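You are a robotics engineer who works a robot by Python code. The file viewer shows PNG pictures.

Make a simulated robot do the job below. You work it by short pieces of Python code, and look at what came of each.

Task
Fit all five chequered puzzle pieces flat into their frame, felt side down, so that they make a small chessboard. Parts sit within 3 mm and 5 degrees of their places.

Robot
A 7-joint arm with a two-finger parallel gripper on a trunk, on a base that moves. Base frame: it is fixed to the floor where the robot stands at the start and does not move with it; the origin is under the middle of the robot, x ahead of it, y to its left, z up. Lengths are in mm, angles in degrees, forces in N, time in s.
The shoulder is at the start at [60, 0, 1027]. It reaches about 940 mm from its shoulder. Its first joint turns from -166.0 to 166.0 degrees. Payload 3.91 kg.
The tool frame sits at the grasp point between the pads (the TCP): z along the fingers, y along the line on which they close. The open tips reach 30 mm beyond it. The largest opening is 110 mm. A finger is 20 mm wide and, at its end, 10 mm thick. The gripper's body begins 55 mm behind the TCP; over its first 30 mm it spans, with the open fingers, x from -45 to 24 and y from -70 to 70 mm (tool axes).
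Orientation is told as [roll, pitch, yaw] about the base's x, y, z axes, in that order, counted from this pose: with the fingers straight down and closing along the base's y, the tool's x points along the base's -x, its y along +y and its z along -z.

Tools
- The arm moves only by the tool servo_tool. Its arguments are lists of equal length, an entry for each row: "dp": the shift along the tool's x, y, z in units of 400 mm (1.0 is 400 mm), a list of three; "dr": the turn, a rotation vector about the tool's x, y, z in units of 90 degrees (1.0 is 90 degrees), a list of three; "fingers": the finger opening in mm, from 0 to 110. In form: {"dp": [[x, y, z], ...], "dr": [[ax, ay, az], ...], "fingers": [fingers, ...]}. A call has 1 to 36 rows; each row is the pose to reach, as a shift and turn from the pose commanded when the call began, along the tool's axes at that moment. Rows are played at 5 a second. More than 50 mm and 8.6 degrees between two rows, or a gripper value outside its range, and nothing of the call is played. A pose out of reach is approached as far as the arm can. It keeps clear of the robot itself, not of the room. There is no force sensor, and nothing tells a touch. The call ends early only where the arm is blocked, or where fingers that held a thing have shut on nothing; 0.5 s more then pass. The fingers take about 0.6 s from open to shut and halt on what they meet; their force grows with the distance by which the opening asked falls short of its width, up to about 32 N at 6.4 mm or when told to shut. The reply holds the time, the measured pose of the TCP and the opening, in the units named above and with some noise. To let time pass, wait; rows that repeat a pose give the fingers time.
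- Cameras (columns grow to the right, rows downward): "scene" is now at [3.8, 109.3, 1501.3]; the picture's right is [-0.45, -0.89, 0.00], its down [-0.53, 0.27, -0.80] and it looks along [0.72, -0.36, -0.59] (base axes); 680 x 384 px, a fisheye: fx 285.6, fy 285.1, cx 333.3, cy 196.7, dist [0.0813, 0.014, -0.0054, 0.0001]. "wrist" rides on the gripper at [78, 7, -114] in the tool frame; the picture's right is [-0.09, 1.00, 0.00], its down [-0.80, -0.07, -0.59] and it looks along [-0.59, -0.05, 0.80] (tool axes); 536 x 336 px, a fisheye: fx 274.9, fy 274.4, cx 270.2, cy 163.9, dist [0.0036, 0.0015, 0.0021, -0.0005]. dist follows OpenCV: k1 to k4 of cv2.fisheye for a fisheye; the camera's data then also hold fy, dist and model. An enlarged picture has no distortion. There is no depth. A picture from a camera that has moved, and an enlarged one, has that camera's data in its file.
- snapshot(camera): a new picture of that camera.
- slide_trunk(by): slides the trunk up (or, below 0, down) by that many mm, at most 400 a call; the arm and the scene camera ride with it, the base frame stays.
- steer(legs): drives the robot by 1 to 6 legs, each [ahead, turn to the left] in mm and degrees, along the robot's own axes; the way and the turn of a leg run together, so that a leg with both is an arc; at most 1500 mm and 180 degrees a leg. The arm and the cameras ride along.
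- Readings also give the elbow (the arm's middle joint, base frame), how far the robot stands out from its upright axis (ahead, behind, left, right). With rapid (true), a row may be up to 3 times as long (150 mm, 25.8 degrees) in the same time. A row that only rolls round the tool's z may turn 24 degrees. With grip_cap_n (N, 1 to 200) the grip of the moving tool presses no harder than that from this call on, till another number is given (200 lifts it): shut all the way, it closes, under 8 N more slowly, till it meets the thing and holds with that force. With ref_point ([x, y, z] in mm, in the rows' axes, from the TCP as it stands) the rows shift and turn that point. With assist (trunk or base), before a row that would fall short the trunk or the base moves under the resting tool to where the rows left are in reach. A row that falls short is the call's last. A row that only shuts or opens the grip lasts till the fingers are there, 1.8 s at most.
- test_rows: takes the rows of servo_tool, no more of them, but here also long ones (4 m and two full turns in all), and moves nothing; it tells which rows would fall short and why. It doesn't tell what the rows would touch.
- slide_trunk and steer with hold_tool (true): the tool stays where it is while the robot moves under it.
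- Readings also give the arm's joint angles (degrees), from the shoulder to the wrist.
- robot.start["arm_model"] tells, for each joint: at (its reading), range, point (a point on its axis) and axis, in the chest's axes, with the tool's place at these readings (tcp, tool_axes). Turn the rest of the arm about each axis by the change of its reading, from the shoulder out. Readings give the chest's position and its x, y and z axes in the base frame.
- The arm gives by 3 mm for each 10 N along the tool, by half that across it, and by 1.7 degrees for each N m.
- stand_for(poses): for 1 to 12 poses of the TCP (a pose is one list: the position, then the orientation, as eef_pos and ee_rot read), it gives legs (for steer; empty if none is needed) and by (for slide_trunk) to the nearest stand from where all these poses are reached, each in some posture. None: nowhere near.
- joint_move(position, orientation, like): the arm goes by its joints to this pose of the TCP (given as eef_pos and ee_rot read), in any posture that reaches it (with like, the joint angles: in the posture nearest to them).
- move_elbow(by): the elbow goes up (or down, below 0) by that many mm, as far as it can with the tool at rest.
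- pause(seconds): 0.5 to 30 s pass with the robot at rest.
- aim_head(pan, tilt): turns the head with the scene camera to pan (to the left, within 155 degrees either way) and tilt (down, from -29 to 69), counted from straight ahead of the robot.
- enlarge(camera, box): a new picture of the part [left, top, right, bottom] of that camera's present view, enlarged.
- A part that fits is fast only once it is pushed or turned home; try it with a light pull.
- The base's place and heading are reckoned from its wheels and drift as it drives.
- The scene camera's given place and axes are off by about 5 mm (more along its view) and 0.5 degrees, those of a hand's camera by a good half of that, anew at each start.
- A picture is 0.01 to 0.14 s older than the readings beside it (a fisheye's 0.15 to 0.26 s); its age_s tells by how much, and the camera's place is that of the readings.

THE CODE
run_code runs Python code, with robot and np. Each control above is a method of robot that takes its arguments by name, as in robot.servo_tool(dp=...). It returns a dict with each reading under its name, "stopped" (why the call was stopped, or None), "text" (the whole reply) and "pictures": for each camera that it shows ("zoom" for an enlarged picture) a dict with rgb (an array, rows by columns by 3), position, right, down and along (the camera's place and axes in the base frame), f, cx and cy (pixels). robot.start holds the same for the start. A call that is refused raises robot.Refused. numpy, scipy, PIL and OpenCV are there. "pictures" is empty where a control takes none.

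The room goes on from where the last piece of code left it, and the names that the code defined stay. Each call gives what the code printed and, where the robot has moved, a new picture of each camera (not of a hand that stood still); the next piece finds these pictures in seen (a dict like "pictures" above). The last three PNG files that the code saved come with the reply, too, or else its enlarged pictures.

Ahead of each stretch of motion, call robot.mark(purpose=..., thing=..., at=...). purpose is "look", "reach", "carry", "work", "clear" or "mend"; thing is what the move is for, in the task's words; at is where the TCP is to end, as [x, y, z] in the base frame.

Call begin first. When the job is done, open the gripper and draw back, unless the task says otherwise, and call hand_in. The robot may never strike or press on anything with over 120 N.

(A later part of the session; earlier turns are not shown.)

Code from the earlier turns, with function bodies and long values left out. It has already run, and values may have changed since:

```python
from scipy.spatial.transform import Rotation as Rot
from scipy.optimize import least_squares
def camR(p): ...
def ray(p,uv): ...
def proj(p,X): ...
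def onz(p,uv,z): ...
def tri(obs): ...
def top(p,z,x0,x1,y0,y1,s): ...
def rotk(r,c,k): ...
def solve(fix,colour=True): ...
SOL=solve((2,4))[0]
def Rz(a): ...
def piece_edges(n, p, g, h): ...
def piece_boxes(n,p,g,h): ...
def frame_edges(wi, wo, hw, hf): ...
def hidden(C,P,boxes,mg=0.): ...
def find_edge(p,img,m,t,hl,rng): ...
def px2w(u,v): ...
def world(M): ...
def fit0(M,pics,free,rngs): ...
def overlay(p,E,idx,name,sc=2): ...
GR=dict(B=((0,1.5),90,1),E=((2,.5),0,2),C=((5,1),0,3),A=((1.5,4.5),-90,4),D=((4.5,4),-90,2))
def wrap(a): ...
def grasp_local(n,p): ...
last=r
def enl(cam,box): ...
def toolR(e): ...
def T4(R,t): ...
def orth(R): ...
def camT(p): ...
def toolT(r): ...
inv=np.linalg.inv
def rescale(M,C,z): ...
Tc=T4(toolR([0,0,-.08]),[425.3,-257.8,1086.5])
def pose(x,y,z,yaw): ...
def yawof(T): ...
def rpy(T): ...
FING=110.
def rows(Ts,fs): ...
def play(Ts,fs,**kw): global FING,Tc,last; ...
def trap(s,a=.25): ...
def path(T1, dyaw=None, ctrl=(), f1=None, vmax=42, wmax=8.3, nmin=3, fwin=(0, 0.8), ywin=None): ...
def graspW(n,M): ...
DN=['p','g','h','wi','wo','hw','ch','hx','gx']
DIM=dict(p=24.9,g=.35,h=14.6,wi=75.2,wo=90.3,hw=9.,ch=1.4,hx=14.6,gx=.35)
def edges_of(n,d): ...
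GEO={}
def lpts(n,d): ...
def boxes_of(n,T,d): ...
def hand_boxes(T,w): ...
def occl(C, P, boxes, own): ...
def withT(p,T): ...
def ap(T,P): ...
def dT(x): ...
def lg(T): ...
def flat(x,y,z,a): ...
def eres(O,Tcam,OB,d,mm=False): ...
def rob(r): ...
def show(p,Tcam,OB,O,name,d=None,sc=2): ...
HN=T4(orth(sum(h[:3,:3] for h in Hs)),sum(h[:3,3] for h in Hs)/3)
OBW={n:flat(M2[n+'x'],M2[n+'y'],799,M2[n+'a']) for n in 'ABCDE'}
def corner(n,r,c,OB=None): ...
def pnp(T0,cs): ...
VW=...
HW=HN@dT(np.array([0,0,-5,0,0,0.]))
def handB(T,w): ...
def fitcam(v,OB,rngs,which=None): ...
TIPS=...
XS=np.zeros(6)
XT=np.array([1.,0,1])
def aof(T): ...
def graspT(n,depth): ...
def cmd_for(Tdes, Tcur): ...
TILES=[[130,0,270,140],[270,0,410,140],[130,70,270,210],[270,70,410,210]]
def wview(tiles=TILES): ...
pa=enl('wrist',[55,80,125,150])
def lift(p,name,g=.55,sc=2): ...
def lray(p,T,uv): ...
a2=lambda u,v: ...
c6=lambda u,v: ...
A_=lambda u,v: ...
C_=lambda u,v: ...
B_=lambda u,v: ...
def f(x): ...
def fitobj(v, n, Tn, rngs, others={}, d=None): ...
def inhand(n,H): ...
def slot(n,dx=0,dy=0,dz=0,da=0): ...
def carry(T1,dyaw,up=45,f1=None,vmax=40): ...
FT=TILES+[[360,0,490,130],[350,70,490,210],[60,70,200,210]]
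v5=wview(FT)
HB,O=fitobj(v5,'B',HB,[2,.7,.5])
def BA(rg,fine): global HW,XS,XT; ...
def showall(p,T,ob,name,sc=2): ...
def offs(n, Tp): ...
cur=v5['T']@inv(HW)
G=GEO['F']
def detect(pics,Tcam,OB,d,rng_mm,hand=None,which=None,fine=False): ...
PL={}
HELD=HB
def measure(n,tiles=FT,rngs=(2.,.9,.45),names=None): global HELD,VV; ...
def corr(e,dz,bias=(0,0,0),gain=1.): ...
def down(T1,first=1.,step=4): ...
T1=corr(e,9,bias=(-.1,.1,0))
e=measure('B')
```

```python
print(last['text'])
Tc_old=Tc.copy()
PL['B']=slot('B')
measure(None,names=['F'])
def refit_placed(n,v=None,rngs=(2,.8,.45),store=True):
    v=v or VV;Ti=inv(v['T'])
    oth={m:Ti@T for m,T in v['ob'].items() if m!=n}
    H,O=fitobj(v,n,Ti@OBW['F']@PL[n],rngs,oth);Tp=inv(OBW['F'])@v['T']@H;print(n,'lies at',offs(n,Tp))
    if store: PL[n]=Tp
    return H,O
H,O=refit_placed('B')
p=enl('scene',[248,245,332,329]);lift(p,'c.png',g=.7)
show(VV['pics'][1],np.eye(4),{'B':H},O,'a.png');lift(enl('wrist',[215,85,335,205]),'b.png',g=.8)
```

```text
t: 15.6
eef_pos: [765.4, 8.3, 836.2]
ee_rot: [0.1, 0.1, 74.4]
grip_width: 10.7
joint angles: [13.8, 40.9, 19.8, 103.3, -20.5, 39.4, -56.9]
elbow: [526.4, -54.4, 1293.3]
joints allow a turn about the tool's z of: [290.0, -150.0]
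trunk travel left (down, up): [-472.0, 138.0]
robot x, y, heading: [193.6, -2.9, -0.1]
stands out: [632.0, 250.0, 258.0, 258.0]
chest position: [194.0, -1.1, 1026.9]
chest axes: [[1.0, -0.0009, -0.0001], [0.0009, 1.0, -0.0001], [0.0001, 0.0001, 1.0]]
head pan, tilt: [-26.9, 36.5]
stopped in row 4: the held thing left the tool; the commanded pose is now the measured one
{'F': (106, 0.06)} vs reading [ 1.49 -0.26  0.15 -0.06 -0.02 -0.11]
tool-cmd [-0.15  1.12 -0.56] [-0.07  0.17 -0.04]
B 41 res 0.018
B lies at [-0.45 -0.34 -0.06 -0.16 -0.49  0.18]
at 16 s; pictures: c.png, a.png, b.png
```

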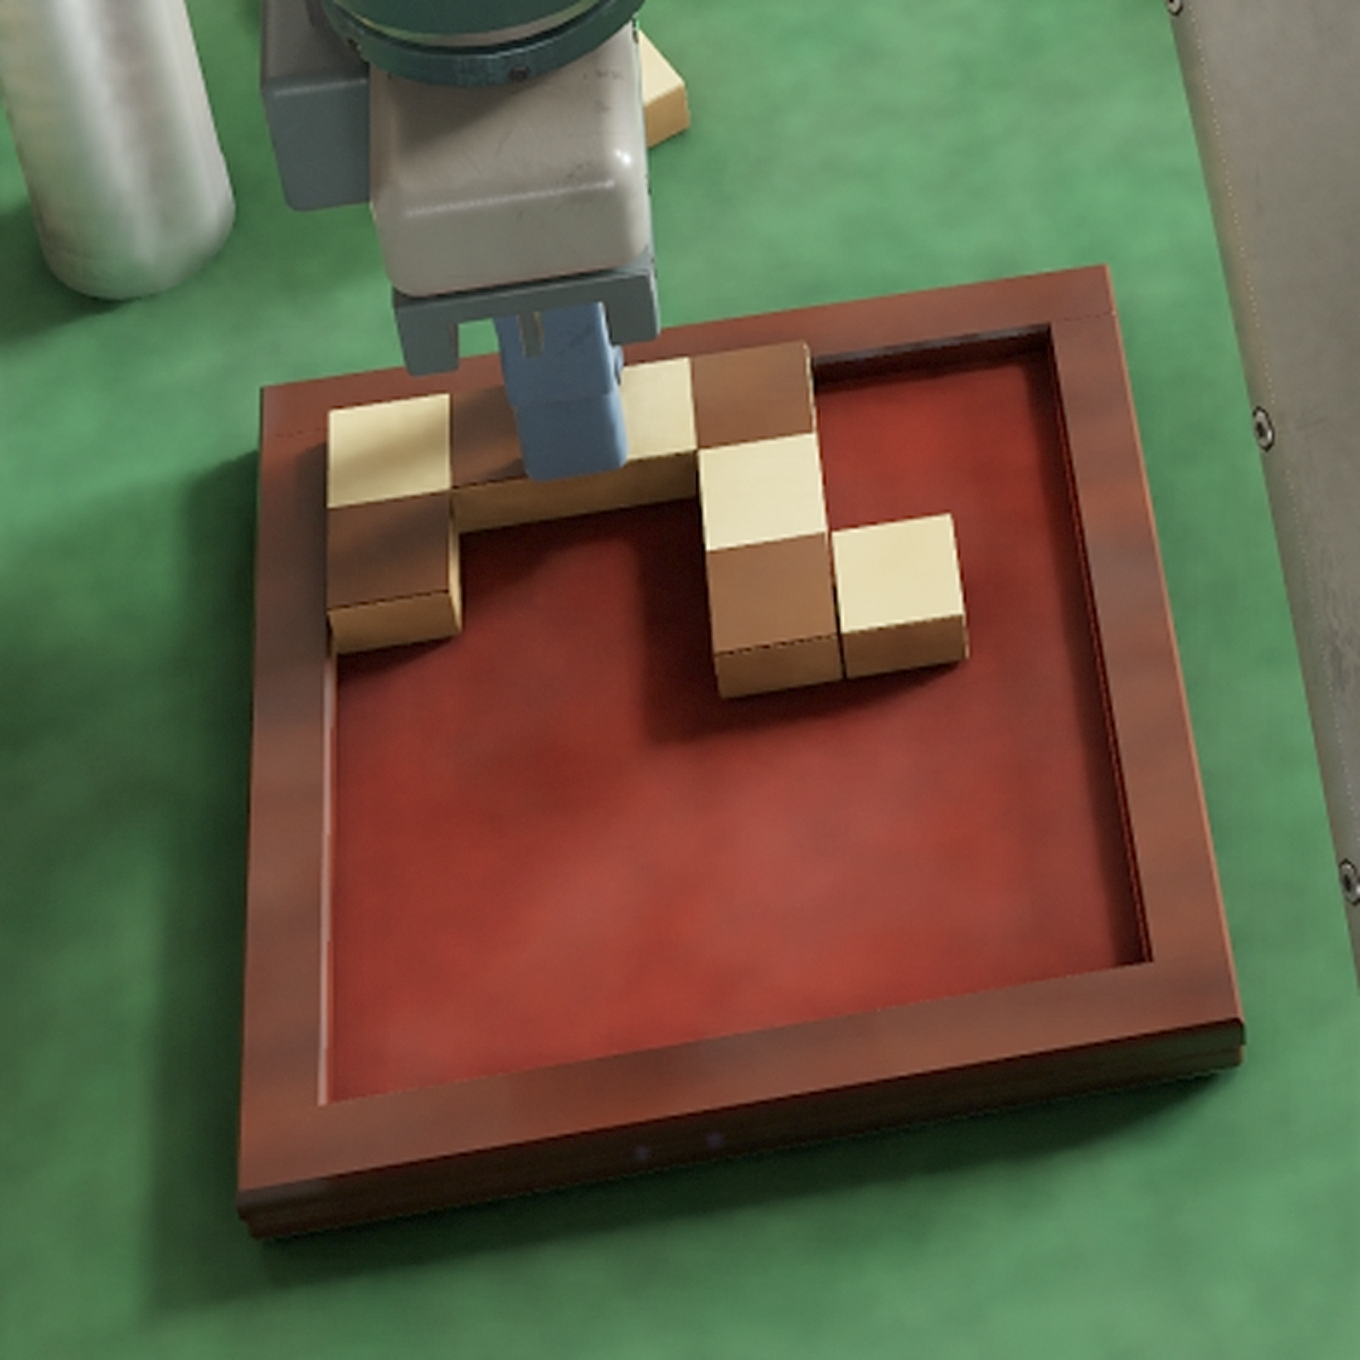

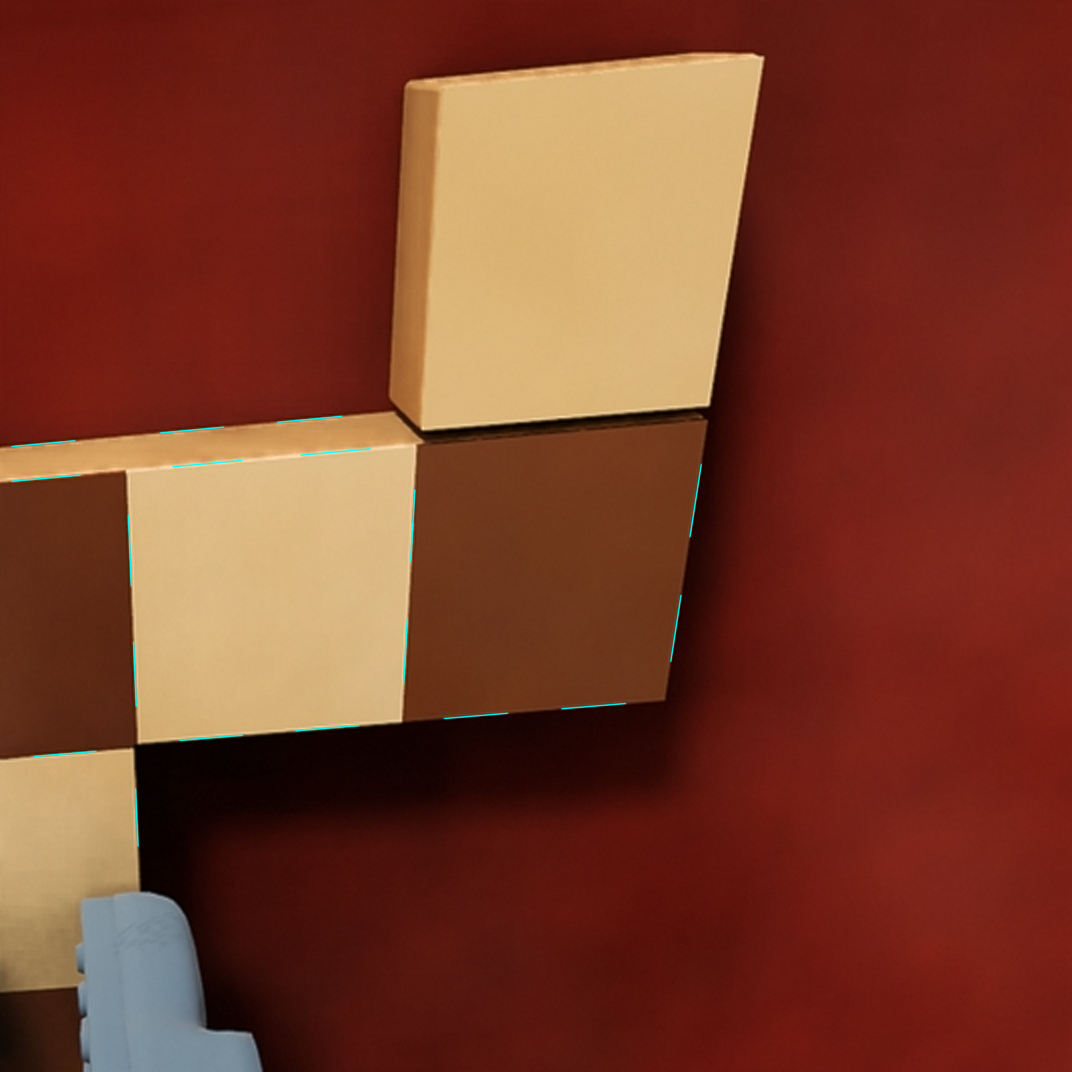

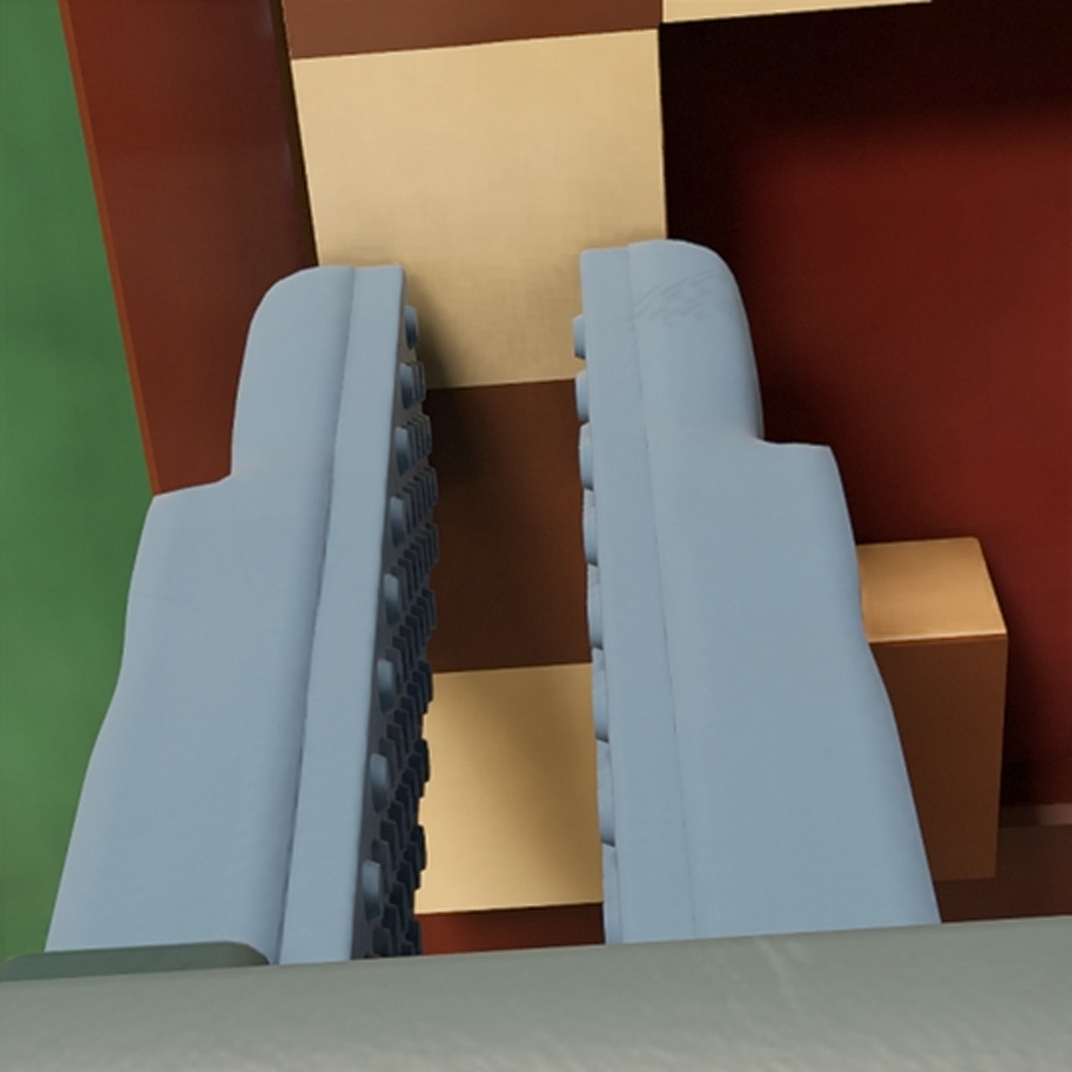

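```python
def solve_view(v,n=None,free=(),use_loose=True,rngs=(2.5,1.5,.8,.4),verbose=True):
    # camera pose from the frame, placed and loose pieces; 'free' placed pieces get their own x, y, yaw
    loose=[m for m in 'ABCDE' if m not in PL and m!=n]
    T0=v['G']@inv(HN)@HW;v['T']=T0.copy();pl={m:PL[m].copy() for m in PL}
    def mk(x):
        q=dict(pl)
        for j,m in enumerate(free):
            l,_=grasp_local(m,25.);q[m]=pl[m]@flat(l[0]+x[6+3*j],l[1]+x[7+3*j],0,x[8+3*j])@flat(-l[0],-l[1],0,0)
        return q,{'F':OBW['F'],**{m:OBW['F']@q[m] for m in q},**{m:OBW[m] for m in loose}}
    for rg in rngs:
        x0=np.zeros(6+3*len(free));_,ob=mk(x0)
        if n: ob[n]=v['T']@HELD
        O=detect(v['pics'],v['T'],ob,DIM,rg,handB(v['T'],v['w']),['F']+list(PL)+(loose if use_loose else []),fine=rg<.6)
        for m in O:
            if m in loose: O[m][3]=O[m][3]*.4
        if 'F' in O: O['F'][3]=O['F'][3]*np.array([1.3 if k in('topL','bot') else .6 for k in O['F'][5]])
        s=least_squares(lambda x:np.r_[eres(O,v['T']@dT(x[:6]),mk(x)[1],DIM),lg(inv(T0)@v['T']@dT(x[:6]))/[1,1,1,.12,.12,.12],x[6:]/2],x0,loss='soft_l1')
        v['T']=v['T']@dT(s.x[:6]);pl,ob2=mk(s.x);ob.update(ob2)
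    v['O']=O;v['ob']=ob;v['pl']=pl
    if verbose:
        print({m:(len(O[m][0]),round(float(np.median(abs(eres({m:O[m]},v['T'],ob,DIM,True)))),2)) for m in O},'vs reading',lg(inv(T0)@v['T']))
        o={'F':O['F']};e=eres(o,v['T'],ob,DIM,True);print({k:(int((o['F'][5]==k).sum()),round(float(np.percentile(abs(e[o['F'][5]==k]),80)),2)) for k in map(str,set(o['F'][5]))})
        cur=v['T']@inv(HW);print('tool-cmd',cur[:3,3]-v['Tc'][:3,3],wrap(rpy(cur)-rpy(v['Tc'])))
        for m in free: print(m,'lies at',offs(m,pl[m]))
PL['B']=slot('B')
solve_view(VV,free='B');print('where the held piece would be',offs('B',inv(OBW['F'])@VV['T']@HB))
solve_view(VV,free='B',use_loose=False);print('where the held piece would be',offs('B',inv(OBW['F'])@VV['T']@HB))
refit_placed('B',store=False)
v6=VV
pl=PL.pop('B');HELD=HB
for ul in(True,False): solve_view(v5,'B',use_loose=ul);print(offs('B',inv(OBW['F'])@v5['T']@HB))
PL['B']=v6['pl']['B']
```

```text
{'F': (120, 0.05), 'A': (63, 0.04), 'B': (41, 0.03)} vs reading [ 1.4   0.5   0.75 -0.02  0.02 -0.08]
{'i2': (18, 0.03), 'o2': (12, 0.08), 'i1': (20, 0.08), 'topL': (10, 0.04), 'bot': (2, 0.04), 'fbot': (29, 0.11), 'o1': (29, 0.13)}
tool-cmd [ 0.14  1.94 -0.67] [-0.02  0.21 -0.04]
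B lies at [-0.46  0.48  0.    0.    0.    0.34]
where the held piece would be [-0.48  0.51  7.95 -0.2  -0.13  0.25]
{'F': (108, 0.05), 'B': (41, 0.03)} vs reading [ 1.58  0.29  0.46 -0.07 -0.04 -0.12]
{'i2': (18, 0.03), 'i1': (21, 0.07), 'o2': (12, 0.03), 'topL': (6, 0.02), 'bot': (2, 0.05), 'fbot': (20, 0.1), 'o1': (29, 0.17)}
tool-cmd [ 0.02  1.73 -0.49] [-0.09  0.17 -0.04]
B lies at [-0.48  0.32  0.    0.    0.    0.35]
where the held piece would be [-0.5   0.3   8.14 -0.15 -0.21  0.25]
B 41 res 0.018
B lies at [-0.44  0.3   0.01 -0.16 -0.51  0.18]
{'F': (131, 0.07), 'A': (70, 0.04)} vs reading [ 0.84 -0.2   0.29 -0.02  0.04 -0.04]
{'i2': (28, 0.06), 'o2': (9, 0.09), 'i1': (30, 0.09), 'topL': (8, 0.06), 'bot': (2, 0.05), 'fbot': (27, 0.1), 'o1': (27, 0.1)}
tool-cmd [0.37 1.4  0.4 ] [ 0.03  0.16 -0.29]
[-0.42  1.69 19.18 -0.15 -0.08 -0.25]
{'F': (132, 0.05)} vs reading [ 0.98 -0.25  0.11 -0.05 -0.01 -0.05]
{'i2': (28, 0.04), 'o2': (9, 0.05), 'i1': (30, 0.09), 'topL': (8, 0.04), 'bot': (2, 0.06), 'fbot': (28, 0.13), 'o1': (27, 0.15)}
tool-cmd [0.34 1.32 0.56] [-0.02  0.14 -0.32]
[-0.4   1.62 19.33 -0.13 -0.13 -0.28]
at 16 s; pictures: none, as the robot has not moved
```

```python
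Tc=T4(toolR([.03,.12,74.35]),[766.2,8.8,836.4]);FING=10.7
GR['E']=((2.06,.5),180,2)
def hop(T1,dyaw=None,up=45,f1=None,vmax=42,fwin=(.15,.7)):
    a=Tc[:3,3];b=T1[:3,3];zt=max(a[2],b[2])+up
    return path(T1,dyaw,ctrl=[(np.r_[a[:2],zt-8],0),(np.r_[a[:2],zt],0),(np.r_[a[:2],zt],0),(np.r_[b[:2],zt],1),(np.r_[b[:2],zt],1),(np.r_[b[:2],zt-8],1)],f1=f1,vmax=vmax,fwin=fwin)
def go(Ts,fs,purpose,thing,show_=False,**kw):
    if show_:
        for T,f in zip(Ts,fs): print(T[:3,3],round(yawof(T),1),round(f))
    t=robot.test_rows(**rows(Ts,fs))
    assert 'every row' in t['text'],t['text']
    robot.mark(purpose=purpose,thing=thing,at=Ts[-1][:3,3].tolist())
    return play(Ts,fs,**kw)
NM=dict(E='zigzag chequered puzzle piece',C='F-shaped chequered puzzle piece',A='notched chequered puzzle piece',D='block-shaped chequered puzzle piece')
T1=graspT('E',9.5)
r=go(*hop(T1,f1=72,up=50,vmax=38),'reach',NM['E'],show_=True)
def pregrip(n):
    global HELD,VV
    VV=wview();HELD,O=fitobj(VV,n,inv(VV['T'])@OBW[n],[3.5,2,1,.5]);inhand(n,HELD)
    print('vs expected',lg(inv(OBW[n])@VV['T']@HELD))
    show(VV['pics'][3],np.eye(4),{n:HELD},O,'o1.png',sc=1)
pregrip('E')
```

```text
[766.2    8.8  842.68] 74.4 11
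[765.53   7.62 861.41] 74.4 11
[753.32 -13.91 877.75] 74.8 18
[734.88 -46.44 882.13] 75.5 26
[716.31 -79.17 883.81] 76.2 34
[ 697.73 -111.93  884.49] 76.9 42
[ 679.15 -144.69  884.54] 77.6 50
[ 660.57 -177.46  883.96] 78.4 58
[ 642.   -210.2   882.49] 79.1 66
[ 623.5  -242.83  879.15] 79.8 72
[ 605.87 -273.91  868.34] 80.4 72
[ 600.55 -283.29  840.16] 80.6 72
[ 600.45 -283.47  821.33] 80.6 72
[ 600.45 -283.47  815.05] 80.6 72
t 19.0 stopped None cmd [ 600.45 -283.47  815.05] [ 0.    0.   80.63] meas [601.0, -285.2, 815.0] [0.3, -0.1, 80.6] grip 72.3 q [54.0, 37.3, 18.0, 116.6, -22.4, 29.7, -100.3] chest [194.0, -1.2, 1026.9]
E 53 res 0.033
grasp point in tool [-0.19 -0.21 20.55] rot [ 0.27  0.09 -0.19]
vs expected [ 1.79 -0.34  0.25 -0.14 -0.02 -0.05]
at 19 s; pictures: scene, wrist, o1.png
```

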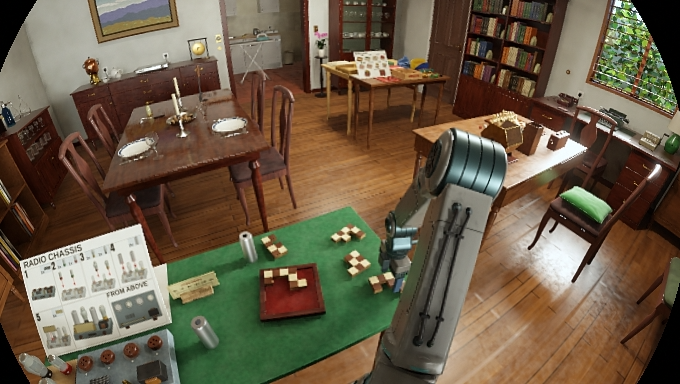

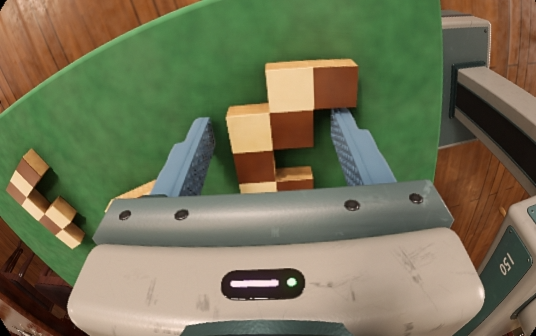

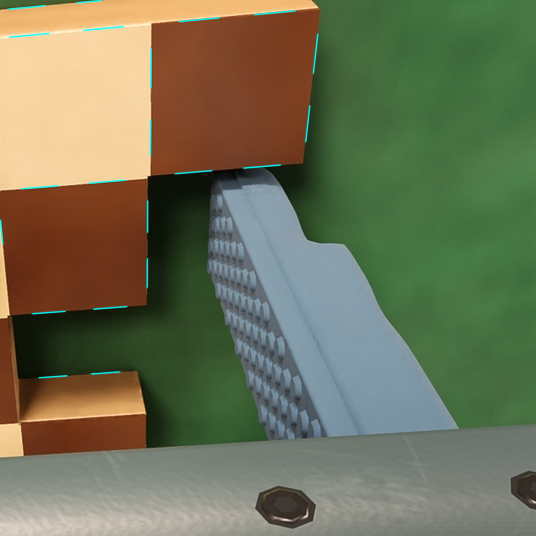

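```python
robot.mark(purpose='reach',thing=NM['E'],at=Tc[:3,3].tolist())
r=play([Tc,Tc],[54,42],grip_cap_n=200)
VV=wview();HELD,O=fitobj(VV,'E',HELD,[2,1,.5]);inhand('E',HELD)
def scene_check(free,name='c.png',extra=()):
    ps=[enl('scene',[252,250,332,330])];v=dict(pics=ps,T=VW[0]['T'].copy());pl={m:PL[m].copy() for m in PL}
    def mk(x):
        q=dict(pl)
        for j,m in enumerate(free):
            l,_=grasp_local(m,25.);q[m]=pl[m]@flat(l[0]+x[6+3*j],l[1]+x[7+3*j],0,x[8+3*j])@flat(-l[0],-l[1],0,0)
        return q,{'F':OBW['F'],**{m:OBW['F']@q[m] for m in q}}
    for rg in(2.5,1.2,.7):
        x0=np.zeros(6+3*len(free));O=detect(ps,v['T'],mk(x0)[1],DIM,rg,list(extra))
        s=least_squares(lambda x:np.r_[eres(O,v['T']@dT(x[:6]),mk(x)[1],DIM),lg(inv(VW[0]['T'])@v['T']@dT(x[:6]))/[.5,.5,.5,.1,.1,.1],x[6:]/2],x0,loss='soft_l1')
        v['T']=v['T']@dT(s.x[:6]);pl,ob=mk(s.x)
    print('scene',{m:(len(O[m][0]),round(float(np.median(abs(eres({m:O[m]},v['T'],ob,DIM,True)))),2)) for m in O},'frame shift',lg(inv(OBW['F'])@VW[0]['T']@inv(v['T'])@OBW['F']))
    for m in free: print(m,'lies at',offs(m,pl[m]))
    lift(ps[0],name,g=.75);return pl
pl=scene_check('B')
```

```text
t 20.3 stopped None cmd [ 600.45 -283.47  815.05] [ 0.    0.   80.63] meas [599.9, -284.1, 814.5] [0.3, 0.0, 80.5] grip 48.4 q [54.1, 37.2, 18.1, 116.5, -22.4, 29.8, -100.4] chest [193.9, -1.2, 1026.9]
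E 45 res 0.036
grasp point in tool [-0.5  -0.08 19.33] rot [0.14 0.08 0.06]
scene {'F': (58, 0.05), 'B': (36, 0.07)} frame shift [-1.1  -0.34  0.92 -0.06 -0.24 -0.05]
B lies at [-0.34  0.76  0.    0.    0.    0.28]
at 20 s; pictures: scene, wrist, c.png
```

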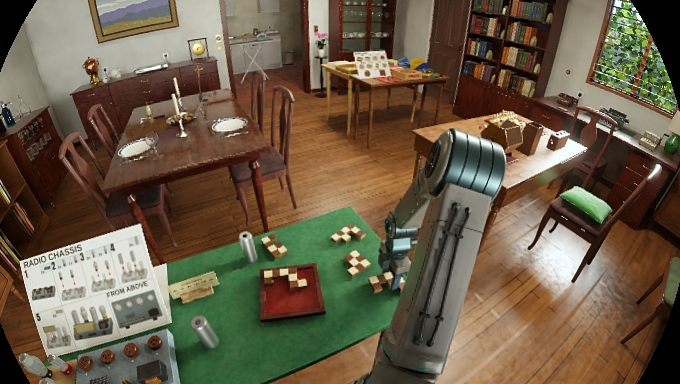

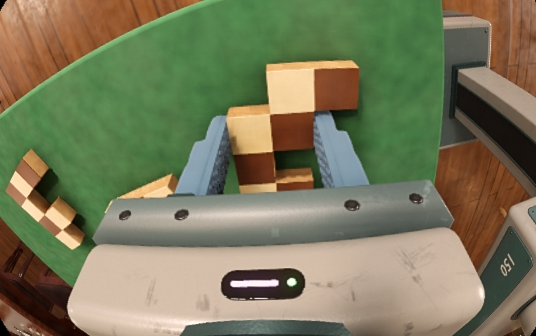

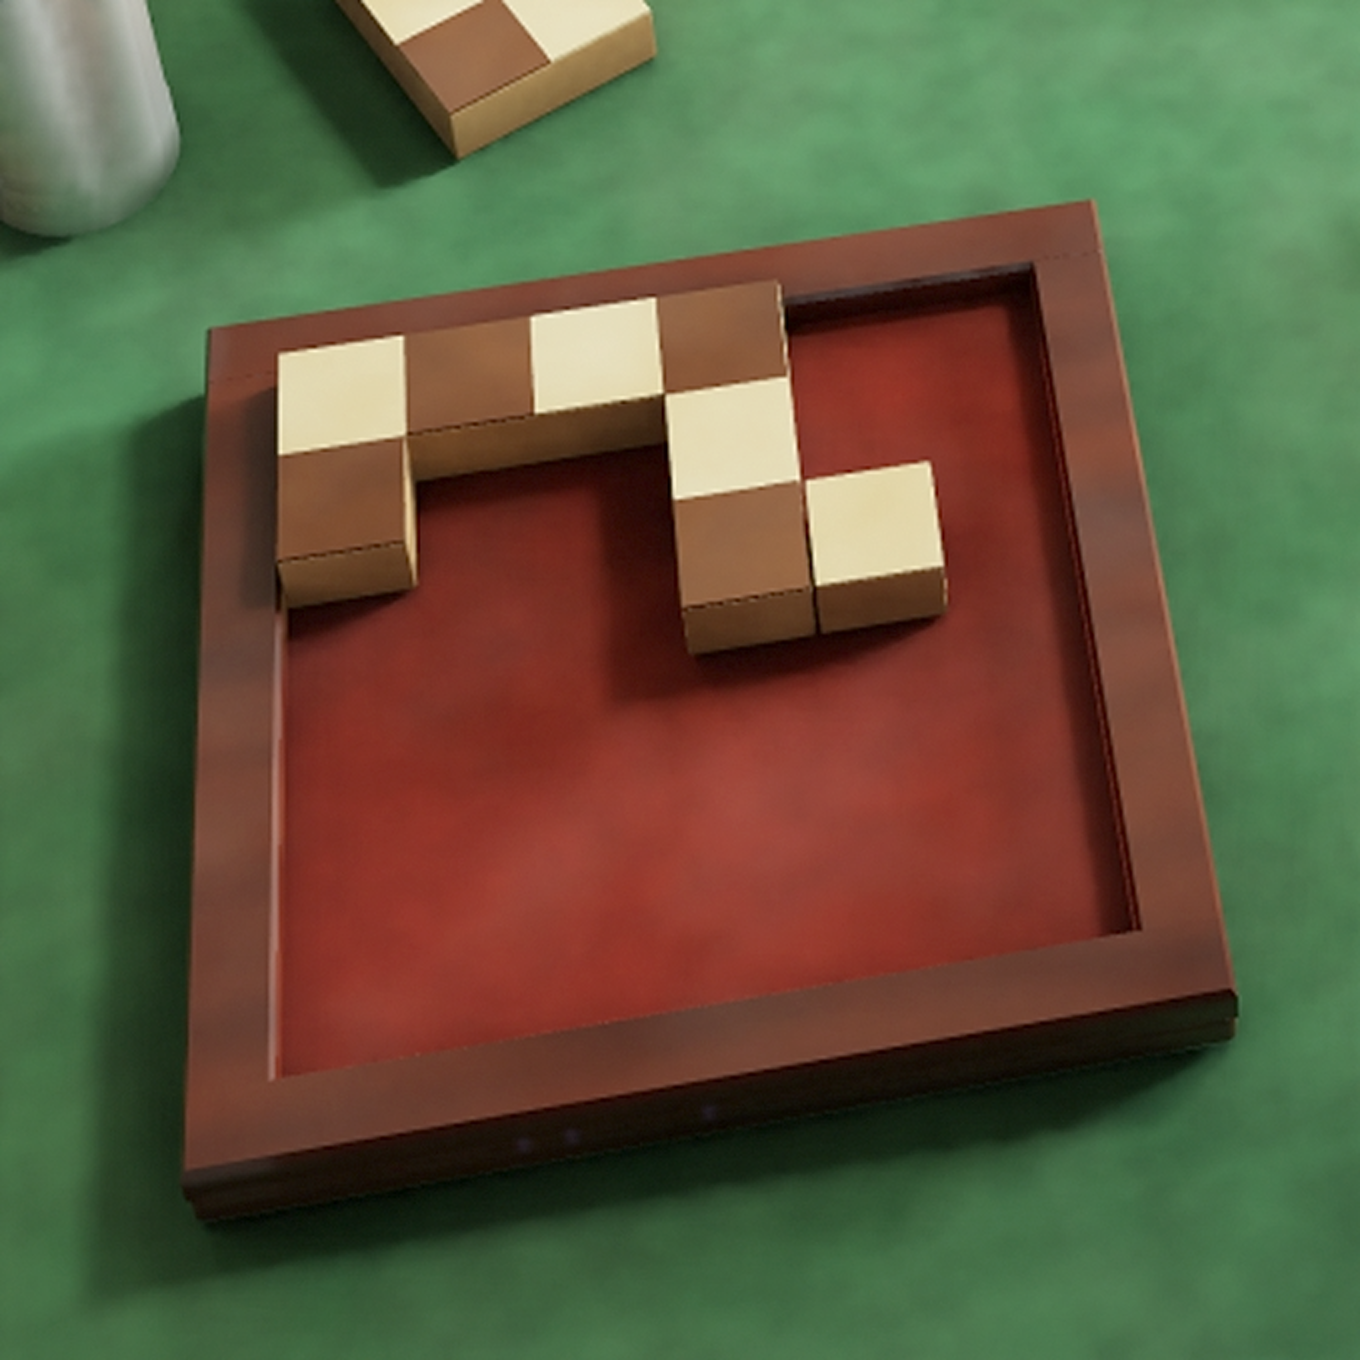

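```python
def owner_grid():
    g={(2,4):'X'}
    for n,p in SOL.items():
        for rc in p[3]: g[rc]=n
    return g
OG=owner_grid()
def gaps(P):
    # P: piece -> pose in the frame's axes; gaps at both ends of every shared edge
    D={n:P[n]@inv(slot(n)) for n in P};out=[]
    for (r,c),a in OG.items():
        if a not in P: continue
        for dr,dc in((1,0),(0,1),(-1,0),(0,-1)):
            b=OG.get((r+dr,c+dc),'W')
            if b==a or (b not in 'XW' and (b not in P or b<a)): continue
            nn=np.array([-dr,-dc,0.]);t=np.array([dc,-dr,0.])
            q=np.array([(2.5-r)*25,(2.5-c)*25,0])+nn*12.5+np.array([[-12],[12]])*t
            da=ap(D[a],q)-q;db=ap(D[b],q)-q if b in P else 0*q
            for x in (.4 if b=='W' else .8)+(db-da)@nn: out.append((a,b,(dr,dc),x))
    return out
def best(n):
    rest=[n]+[m for m in 'ABCDE' if m not in PL and m!=n]
    def f(x):
        P={**PL,**{m:slot(m,x[3*i],x[3*i+1],0,x[3*i+2]) for i,m in enumerate(rest)}}
        return [np.exp(-(g[3]+(.25 if g[1]=='W' else 0))/.4) for g in gaps(P)]
    return least_squares(f,np.zeros(3*len(rest))).x[:3]
def mingaps(n,Tp):
    d={}
    for a,b,dr,x in gaps({**PL,n:Tp}):
        if n in(a,b):
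            k=(b if a==n else a)+{(1,0):'-x',(-1,0):'+x',(0,1):'-y',(0,-1):'+y'}[dr if a==n else(-dr[0],-dr[1])];d[k]=round(min(d.get(k,9),float(x)),2)
    return d
FT=TILES+[[370,0,500,130],[360,70,500,210],[40,70,180,210],[40,0,170,130]]
def measure(n,store=True):
    global HELD,VV
    VV=v=wview(FT)
    if n: HELD,Oh=fitobj(v,n,HELD,[2.5,1,.5]);inhand(n,HELD)
    solve_view(v,n,free=list(PL))
    if store: PL.update({m:v['pl'][m] for m in PL if m in v['O'] and len(v['O'][m][0])>=20})
    if n:
        Tp=inv(OBW['F'])@v['T']@HELD;e=offs(n,Tp);print('OFFSET',e,'best',best(n),'gaps',mingaps(n,Tp));return e
def carry_to(n,sign,dz=19.5):
    b=best(n);Td=OBW['F']@slot(n,b[0],b[1],dz,b[2])@inv(HW@HELD);T1=pose(*Td[:3,3],yawof(Td))
    dy=(yawof(T1)-yawof(Tc))%360-(360 if sign<0 else 0)
    Ts,fs=hop(T1,dy,up=38,vmax=36);return Ts,fs
r=go(*carry_to('E',1),'carry',NM['E'],show_=True)
e=measure('E')
```

```text
[ 600.45 -283.47  820.85] 80.6 42
[ 600.53 -283.27  838.22] 80.7 42
[ 604.06 -273.85  863.63] 83.1 42
[ 613.87 -247.73  873.07] 89.7 42
[ 623.97 -220.83  876.43] 96.5 42
[ 634.1  -193.86  878.16] 103.3 42
[ 644.23 -166.88  879.13] 110.1 42
[ 654.36 -139.9   879.66] 116.9 42
[ 664.5  -112.91  879.87] 123.8 42
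[674.63 -85.92 879.79] 130.6 42
[684.76 -58.93 879.42] 137.4 42
[694.89 -31.95 878.66] 144.3 42
[705.02  -4.97 877.24] 151.1 42
[715.13  21.94 874.28] 157.9 42
[723.21  43.46 865.74] 163.3 42
[724.56  47.05 849.33] 164.2 42
[724.56  47.06 843.54] 164.2 42
t 24.1 stopped None cmd [724.56  47.06 843.54] [  0.     0.   164.24] meas [724.8, 47.1, 843.4] [-0.2, 0.0, 164.0] grip 48.4 q [24.9, 41.4, 39.7, 111.6, -39.4, 41.3, -125.5] chest [194.1, -1.1, 1026.9]
E 43 res 0.045
grasp point in tool [-0.5  -0.08 19.36] rot [0.22 0.04 0.09]
{'F': (127, 0.09), 'B': (54, 0.03)} vs reading [ 2.31  1.71 -0.22 -0.06 -0.08 -0.17]
{'i2': (22, 0.23), 'i1': (30, 0.1), 'o2': (24, 0.21), 'topL': (21, 0.26), 'bot': (4, 0.07), 'fbot': (18, 0.21), 'o1': (8, 0.3)}
tool-cmd [-0.32  0.32  1.65] [-0.47 -0.07 -0.11]
B lies at [-0.59  0.56  0.    0.    0.    0.38]
OFFSET [-0.75  0.44 21.12  0.69  0.03  0.06] best [-0.44  0.09  0.28] gaps {'B+x': 0.66, 'B+y': 0.66, 'B-y': 0.81, 'W+y': -0.05}
at 24 s; pictures: scene, wrist, 096_zoom.png, 097_zoom.png, 098_zoom.png
```

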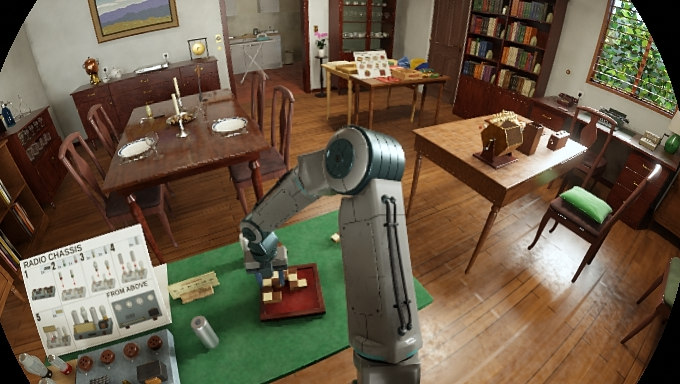

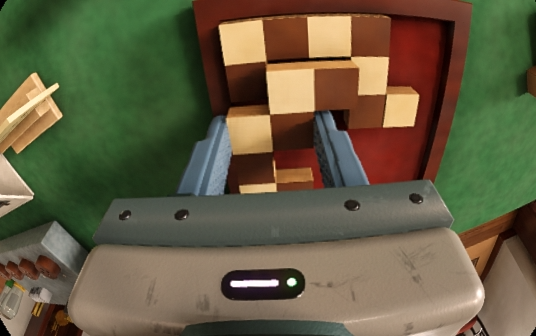

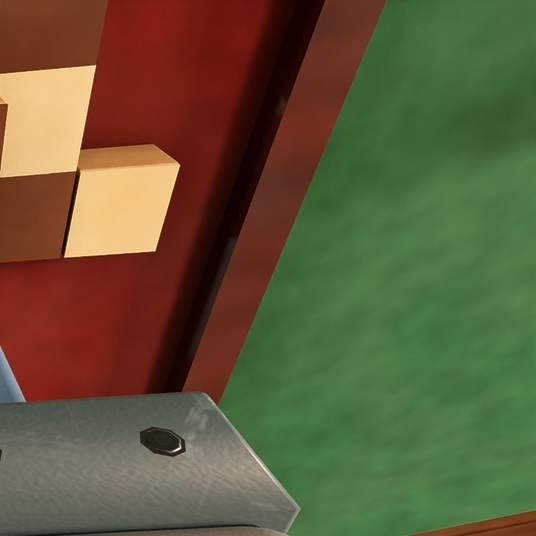

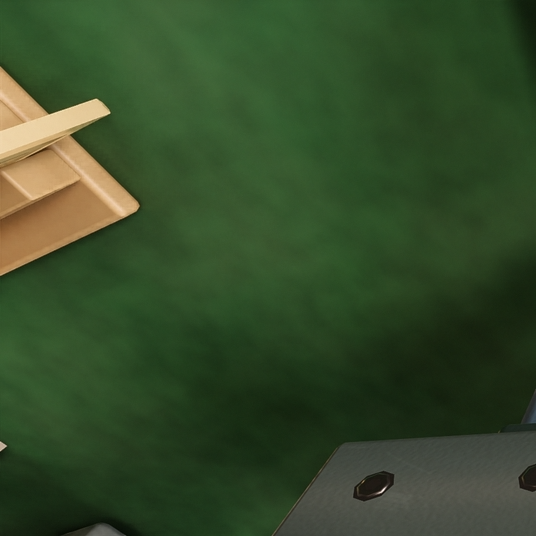

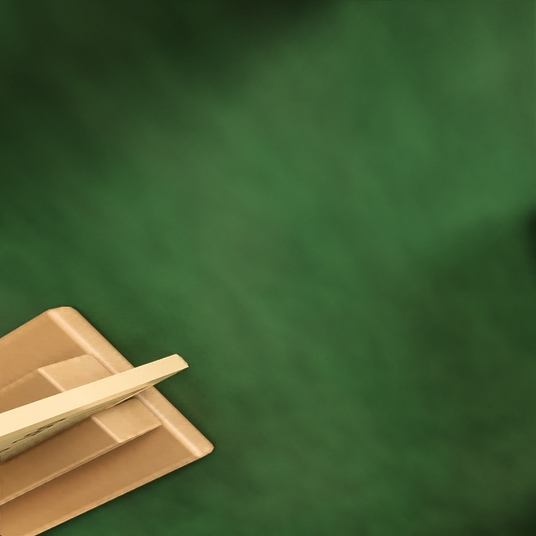

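```python
v7=VV
views=[VW[3],VW[4],v5,v6,v7]
def eres2(O,Tcam,OB,d,k,cube,mm=False):
    Ti=inv(Tcam);r=[]
    for n,(i,u,nn,w,zc,kk) in O.items():
        P=lpts(n[0],d)[i]
        if n=='F': P=P+np.isin(kk,['topL','bot'])[:,None]*cube
        c=ap(Ti@OB[n],P);q=c[:,:2]/c[:,2:];r.append(((q*(1+k[:2])+k[2:4]-u)*nn).sum(1)*(zc if mm else w))
    return np.concatenate(r)
def trial(useK,useCube,useB):
    def un(x):
        d=dict(DIM);d.update(zip(['wi','wo','hw','gx'],x[13:17]))
        return x[:4]*useK,x[4:7]*[1,1,0]*useCube,PL['B']@flat(-50,-37.5,0,0)@dT(x[7:13]*[1,1,useB,useB,useB,1])@flat(50,37.5,0,0),d
    def f(x,mm=False):
        k,cube,B,d=un(x);r=[x[:13]*.01]
        for j,v in enumerate(views):
            ob=dict(OBW);ob['F']=OBW['F']@dT(np.r_[x[17:20],0,0,x[20]]);ob['A']=OBW['A']@flat(x[21],x[22],0,x[23])
            if j>=3: ob['B']=ob['F']@B
            T=v['T']@dT(x[24+6*j:30+6*j]);r.append(eres2(v['O'],T,ob,d,k,cube,mm))
        return r if mm else np.r_[np.concatenate(r),x[17:24]/.5]
    x0=np.zeros(24+6*len(views));x0[13:17]=[DIM[k] for k in['wi','wo','hw','gx']]
    s=least_squares(f,x0,loss='soft_l1',x_scale='jac');k,cube,B,d=un(s.x)
    print('cost',round(s.cost,1),'k',k*100,'cube',cube,'B',offs('B',B),s.x[13:24],[round(float(np.percentile(abs(a),80)),2) for a in f(s.x,True)[1:]])
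    F=OBW['F']@dT(np.r_[s.x[17:20],0,0,s.x[20]])
    print('   E',offs('E',inv(F)@v7['T']@dT(s.x[-6:])@HELD))
    for j,v in enumerate(views): print('      ',lg(inv(v['G']@inv(HN)@HW)@v['T']@dT(s.x[24+6*j:30+6*j])))
for a in((0,0,0),(1,0,0),(0,0,1),(1,1,1)): trial(*a)
showall(v7['pics'][1],v7['T'],{'F':OBW['F']},'a.png');showall(v7['pics'][0],v7['T'],{'F':OBW['F']},'b.png')
```

```text
cost 129.1 k [0. 0. 0. 0.] cube [0. 0. 0.] B [-0.52  0.55  0.    0.    0.    0.38] [74.99 90.91  6.49  0.34 -0.06  0.07 -0.09 -0.02 -0.21 -0.06  0.05] [0.26, 0.09, 0.07, 0.06, 0.16]
   E [-0.64  0.42 21.2   0.73  0.1   0.03]
       [ 0.16  0.4   1.15 -0.08 -0.04 -0.1 ]
       [-0.37  0.24 -1.26 -0.1   0.07 -0.11]
       [ 1.16 -0.23  0.13 -0.05 -0.05 -0.07]
       [ 1.83  0.47  0.6  -0.08 -0.08 -0.16]
       [ 2.42  1.46 -0.28 -0.13 -0.14 -0.16]
cost 124.1 k [0.57 0.63 0.11 0.54] cube [-0. -0.  0.] B [-0.51  0.55  0.    0.    0.    0.37] [74.96 90.88  6.51  0.34 -0.08 -0.08 -0.16 -0.   -0.26 -0.08  0.07] [0.27, 0.08, 0.07, 0.05, 0.15]
   E [-0.63  0.28 22.6   0.73  0.43  0.03]
       [ 0.23  0.44 -0.47 -0.38  0.01 -0.11]
       [-0.35  0.33 -2.38 -0.38  0.13 -0.13]
       [ 1.23 -0.47 -1.09 -0.37 -0.01 -0.06]
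       [ 1.89  0.35 -0.5  -0.36 -0.04 -0.16]
       [ 2.61  1.33 -1.45 -0.46 -0.11 -0.15]
cost 121.7 k [0. 0. 0. 0.] cube [0. 0. 0.] B [-0.49  0.54  0.56  0.19 -0.35  0.35] [75.03 90.96  6.49  0.32 -0.18  0.06 -0.2  -0.02 -0.2  -0.06  0.05] [0.26, 0.09, 0.06, 0.06, 0.12]
   E [-0.7   0.4  21.47  0.83 -0.11  0.04]
       [ 0.16  0.44  1.14 -0.07 -0.03 -0.1 ]
       [-0.38  0.23 -1.27 -0.11  0.07 -0.11]
       [ 1.31 -0.18  0.12 -0.03 -0.06 -0.09]
       [ 2.    0.62  0.6  -0.05 -0.1  -0.2 ]
       [ 2.73  2.24 -0.25  0.07 -0.23 -0.23]
cost 109.1 k [1.25 1.02 0.16 1.4 ] cube [-0.24  0.13 -0.  ] B [-0.8   0.48  0.17  0.1  -0.4   0.32] [74.71 90.59  6.65  0.33  0.46 -0.18 -0.04 -0.01 -0.25 -0.09  0.08] [0.26, 0.08, 0.07, 0.06, 0.14]
   E [-1.45  0.17 24.32  0.77  0.56  0.01]
       [ 0.19  1.   -2.26 -0.75  0.04 -0.09]
       [-0.36  0.93 -3.58 -0.67  0.16 -0.12]
       [ 1.64  0.43 -2.48 -0.64 -0.16 -0.18]
       [ 2.19  0.94 -1.97 -0.66 -0.19 -0.26]
       [ 2.95  2.24 -2.81 -0.6  -0.16 -0.14]
at 24 s; pictures: a.png, b.png
```

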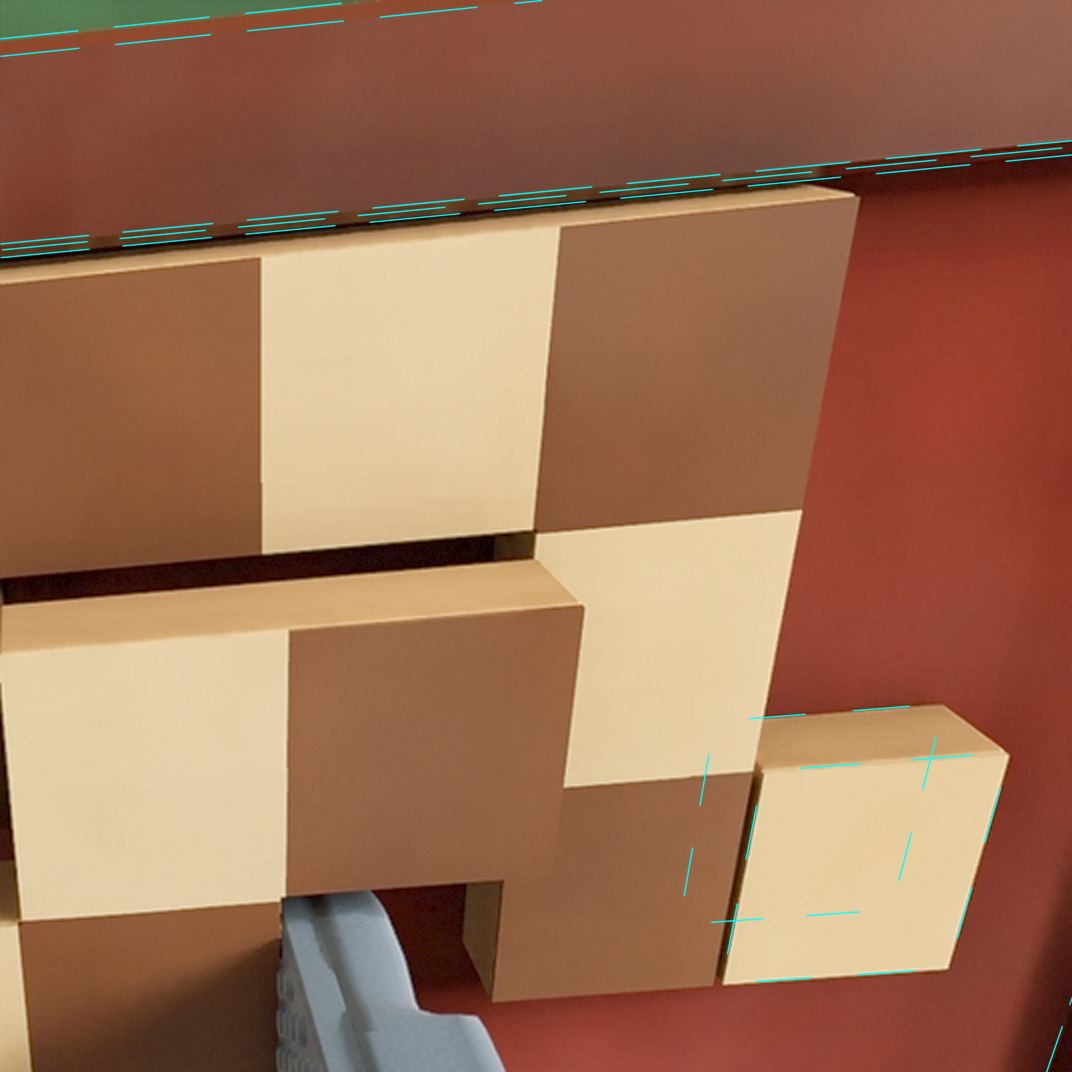

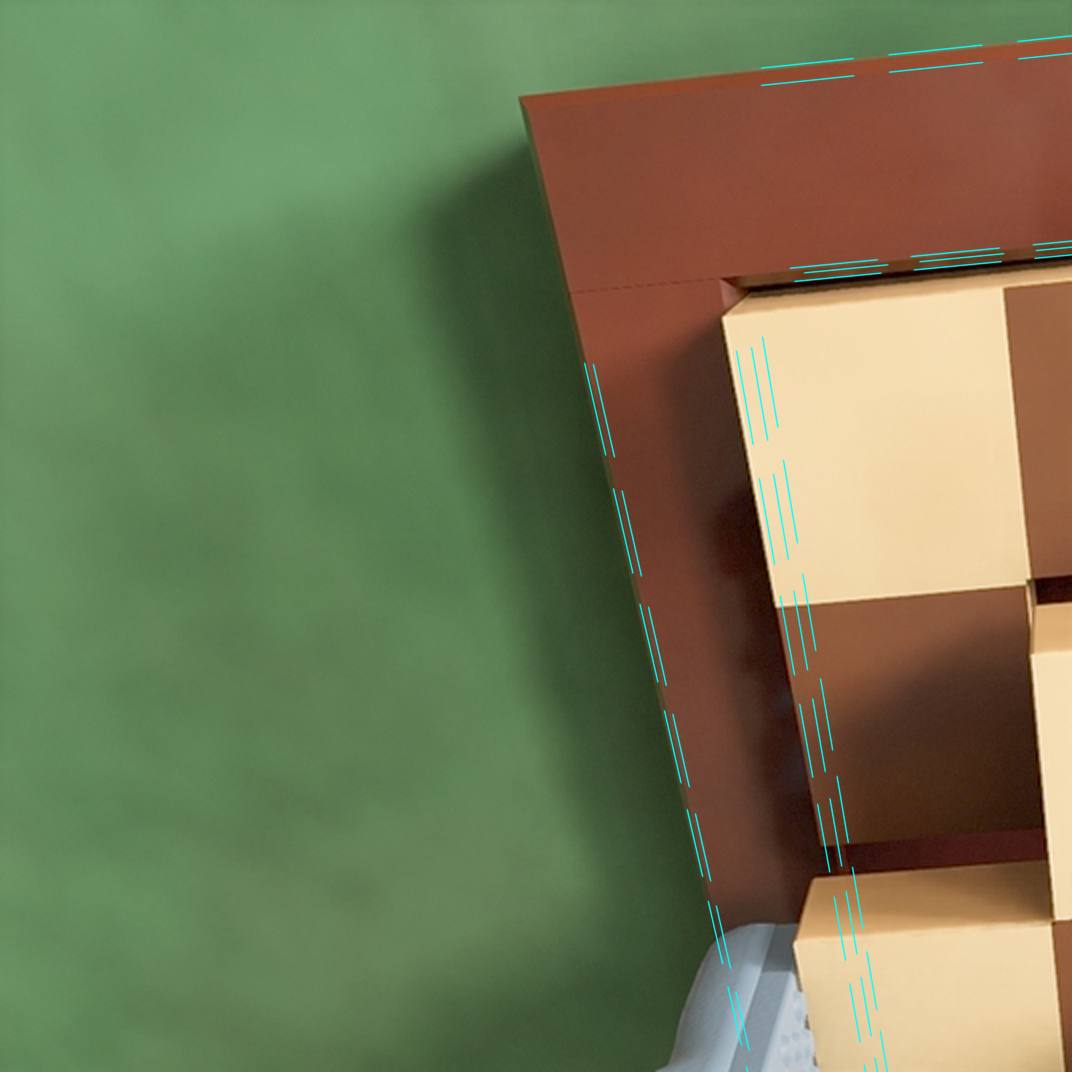

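```python
def corr(e,dz,bias=(0,0,0),gain=1.,tilt=0.):
    RF=OBW['F'][:3,:3];d=RF@np.array([(bias[0]-e[0])*gain,(bias[1]-e[1])*gain,dz-e[2]])
    dR=Rot.from_rotvec(RF@np.array([-e[3]*tilt,-e[4]*tilt,(bias[2]-e[5])*gain]),degrees=True).as_matrix()
    piv=Tc[:3,3]+Tc[:3,2]*20
    return T4(dR@Tc[:3,:3],piv+d+dR@(Tc[:3,3]-piv))
FT=[[370,0,500,130],[360,70,500,210]]+TILES
T1=corr(e,17.5,bias=(-.7,.2,.25),tilt=.6)
robot.mark(purpose='carry',thing=NM['E'],at=T1[:3,3].tolist())
r=play(*down(T1,first=2));e=measure('E')
```

```text
t 25.0 stopped None cmd [724.58  46.96 839.92] [  0.41   0.02 164.42] meas [723.9, 46.8, 839.7] [0.3, -0.3, 164.7] grip 48.4 q [24.5, 41.8, 39.2, 111.6, -39.9, 41.4, -125.5] chest [194.0, -1.2, 1026.9]
E 43 res 0.041
grasp point in tool [-0.51 -0.08 19.35] rot [0.21 0.05 0.09]
{'F': (128, 0.09), 'B': (55, 0.03)} vs reading [ 0.6   1.21 -1.17 -0.01 -0.07 -0.33]
{'i2': (24, 0.3), 'i1': (31, 0.12), 'o2': (24, 0.21), 'topL': (21, 0.28), 'bot': (4, 0.08), 'fbot': (16, 0.19), 'o1': (8, 0.28)}
tool-cmd [-0.2   0.55  1.31] [-0.41 -0.17  0.23]
B lies at [-0.6   0.56  0.    0.    0.    0.39]
OFFSET [-0.68  0.44 17.18  0.21  0.11  0.58] best [-0.45  0.09  0.28] gaps {'B+x': 0.54, 'B+y': 0.43, 'B-y': 1.09, 'W+y': -0.18}
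at 25 s; pictures: scene, wrist, 104_zoom.png, 105_zoom.png, 106_zoom.png
```

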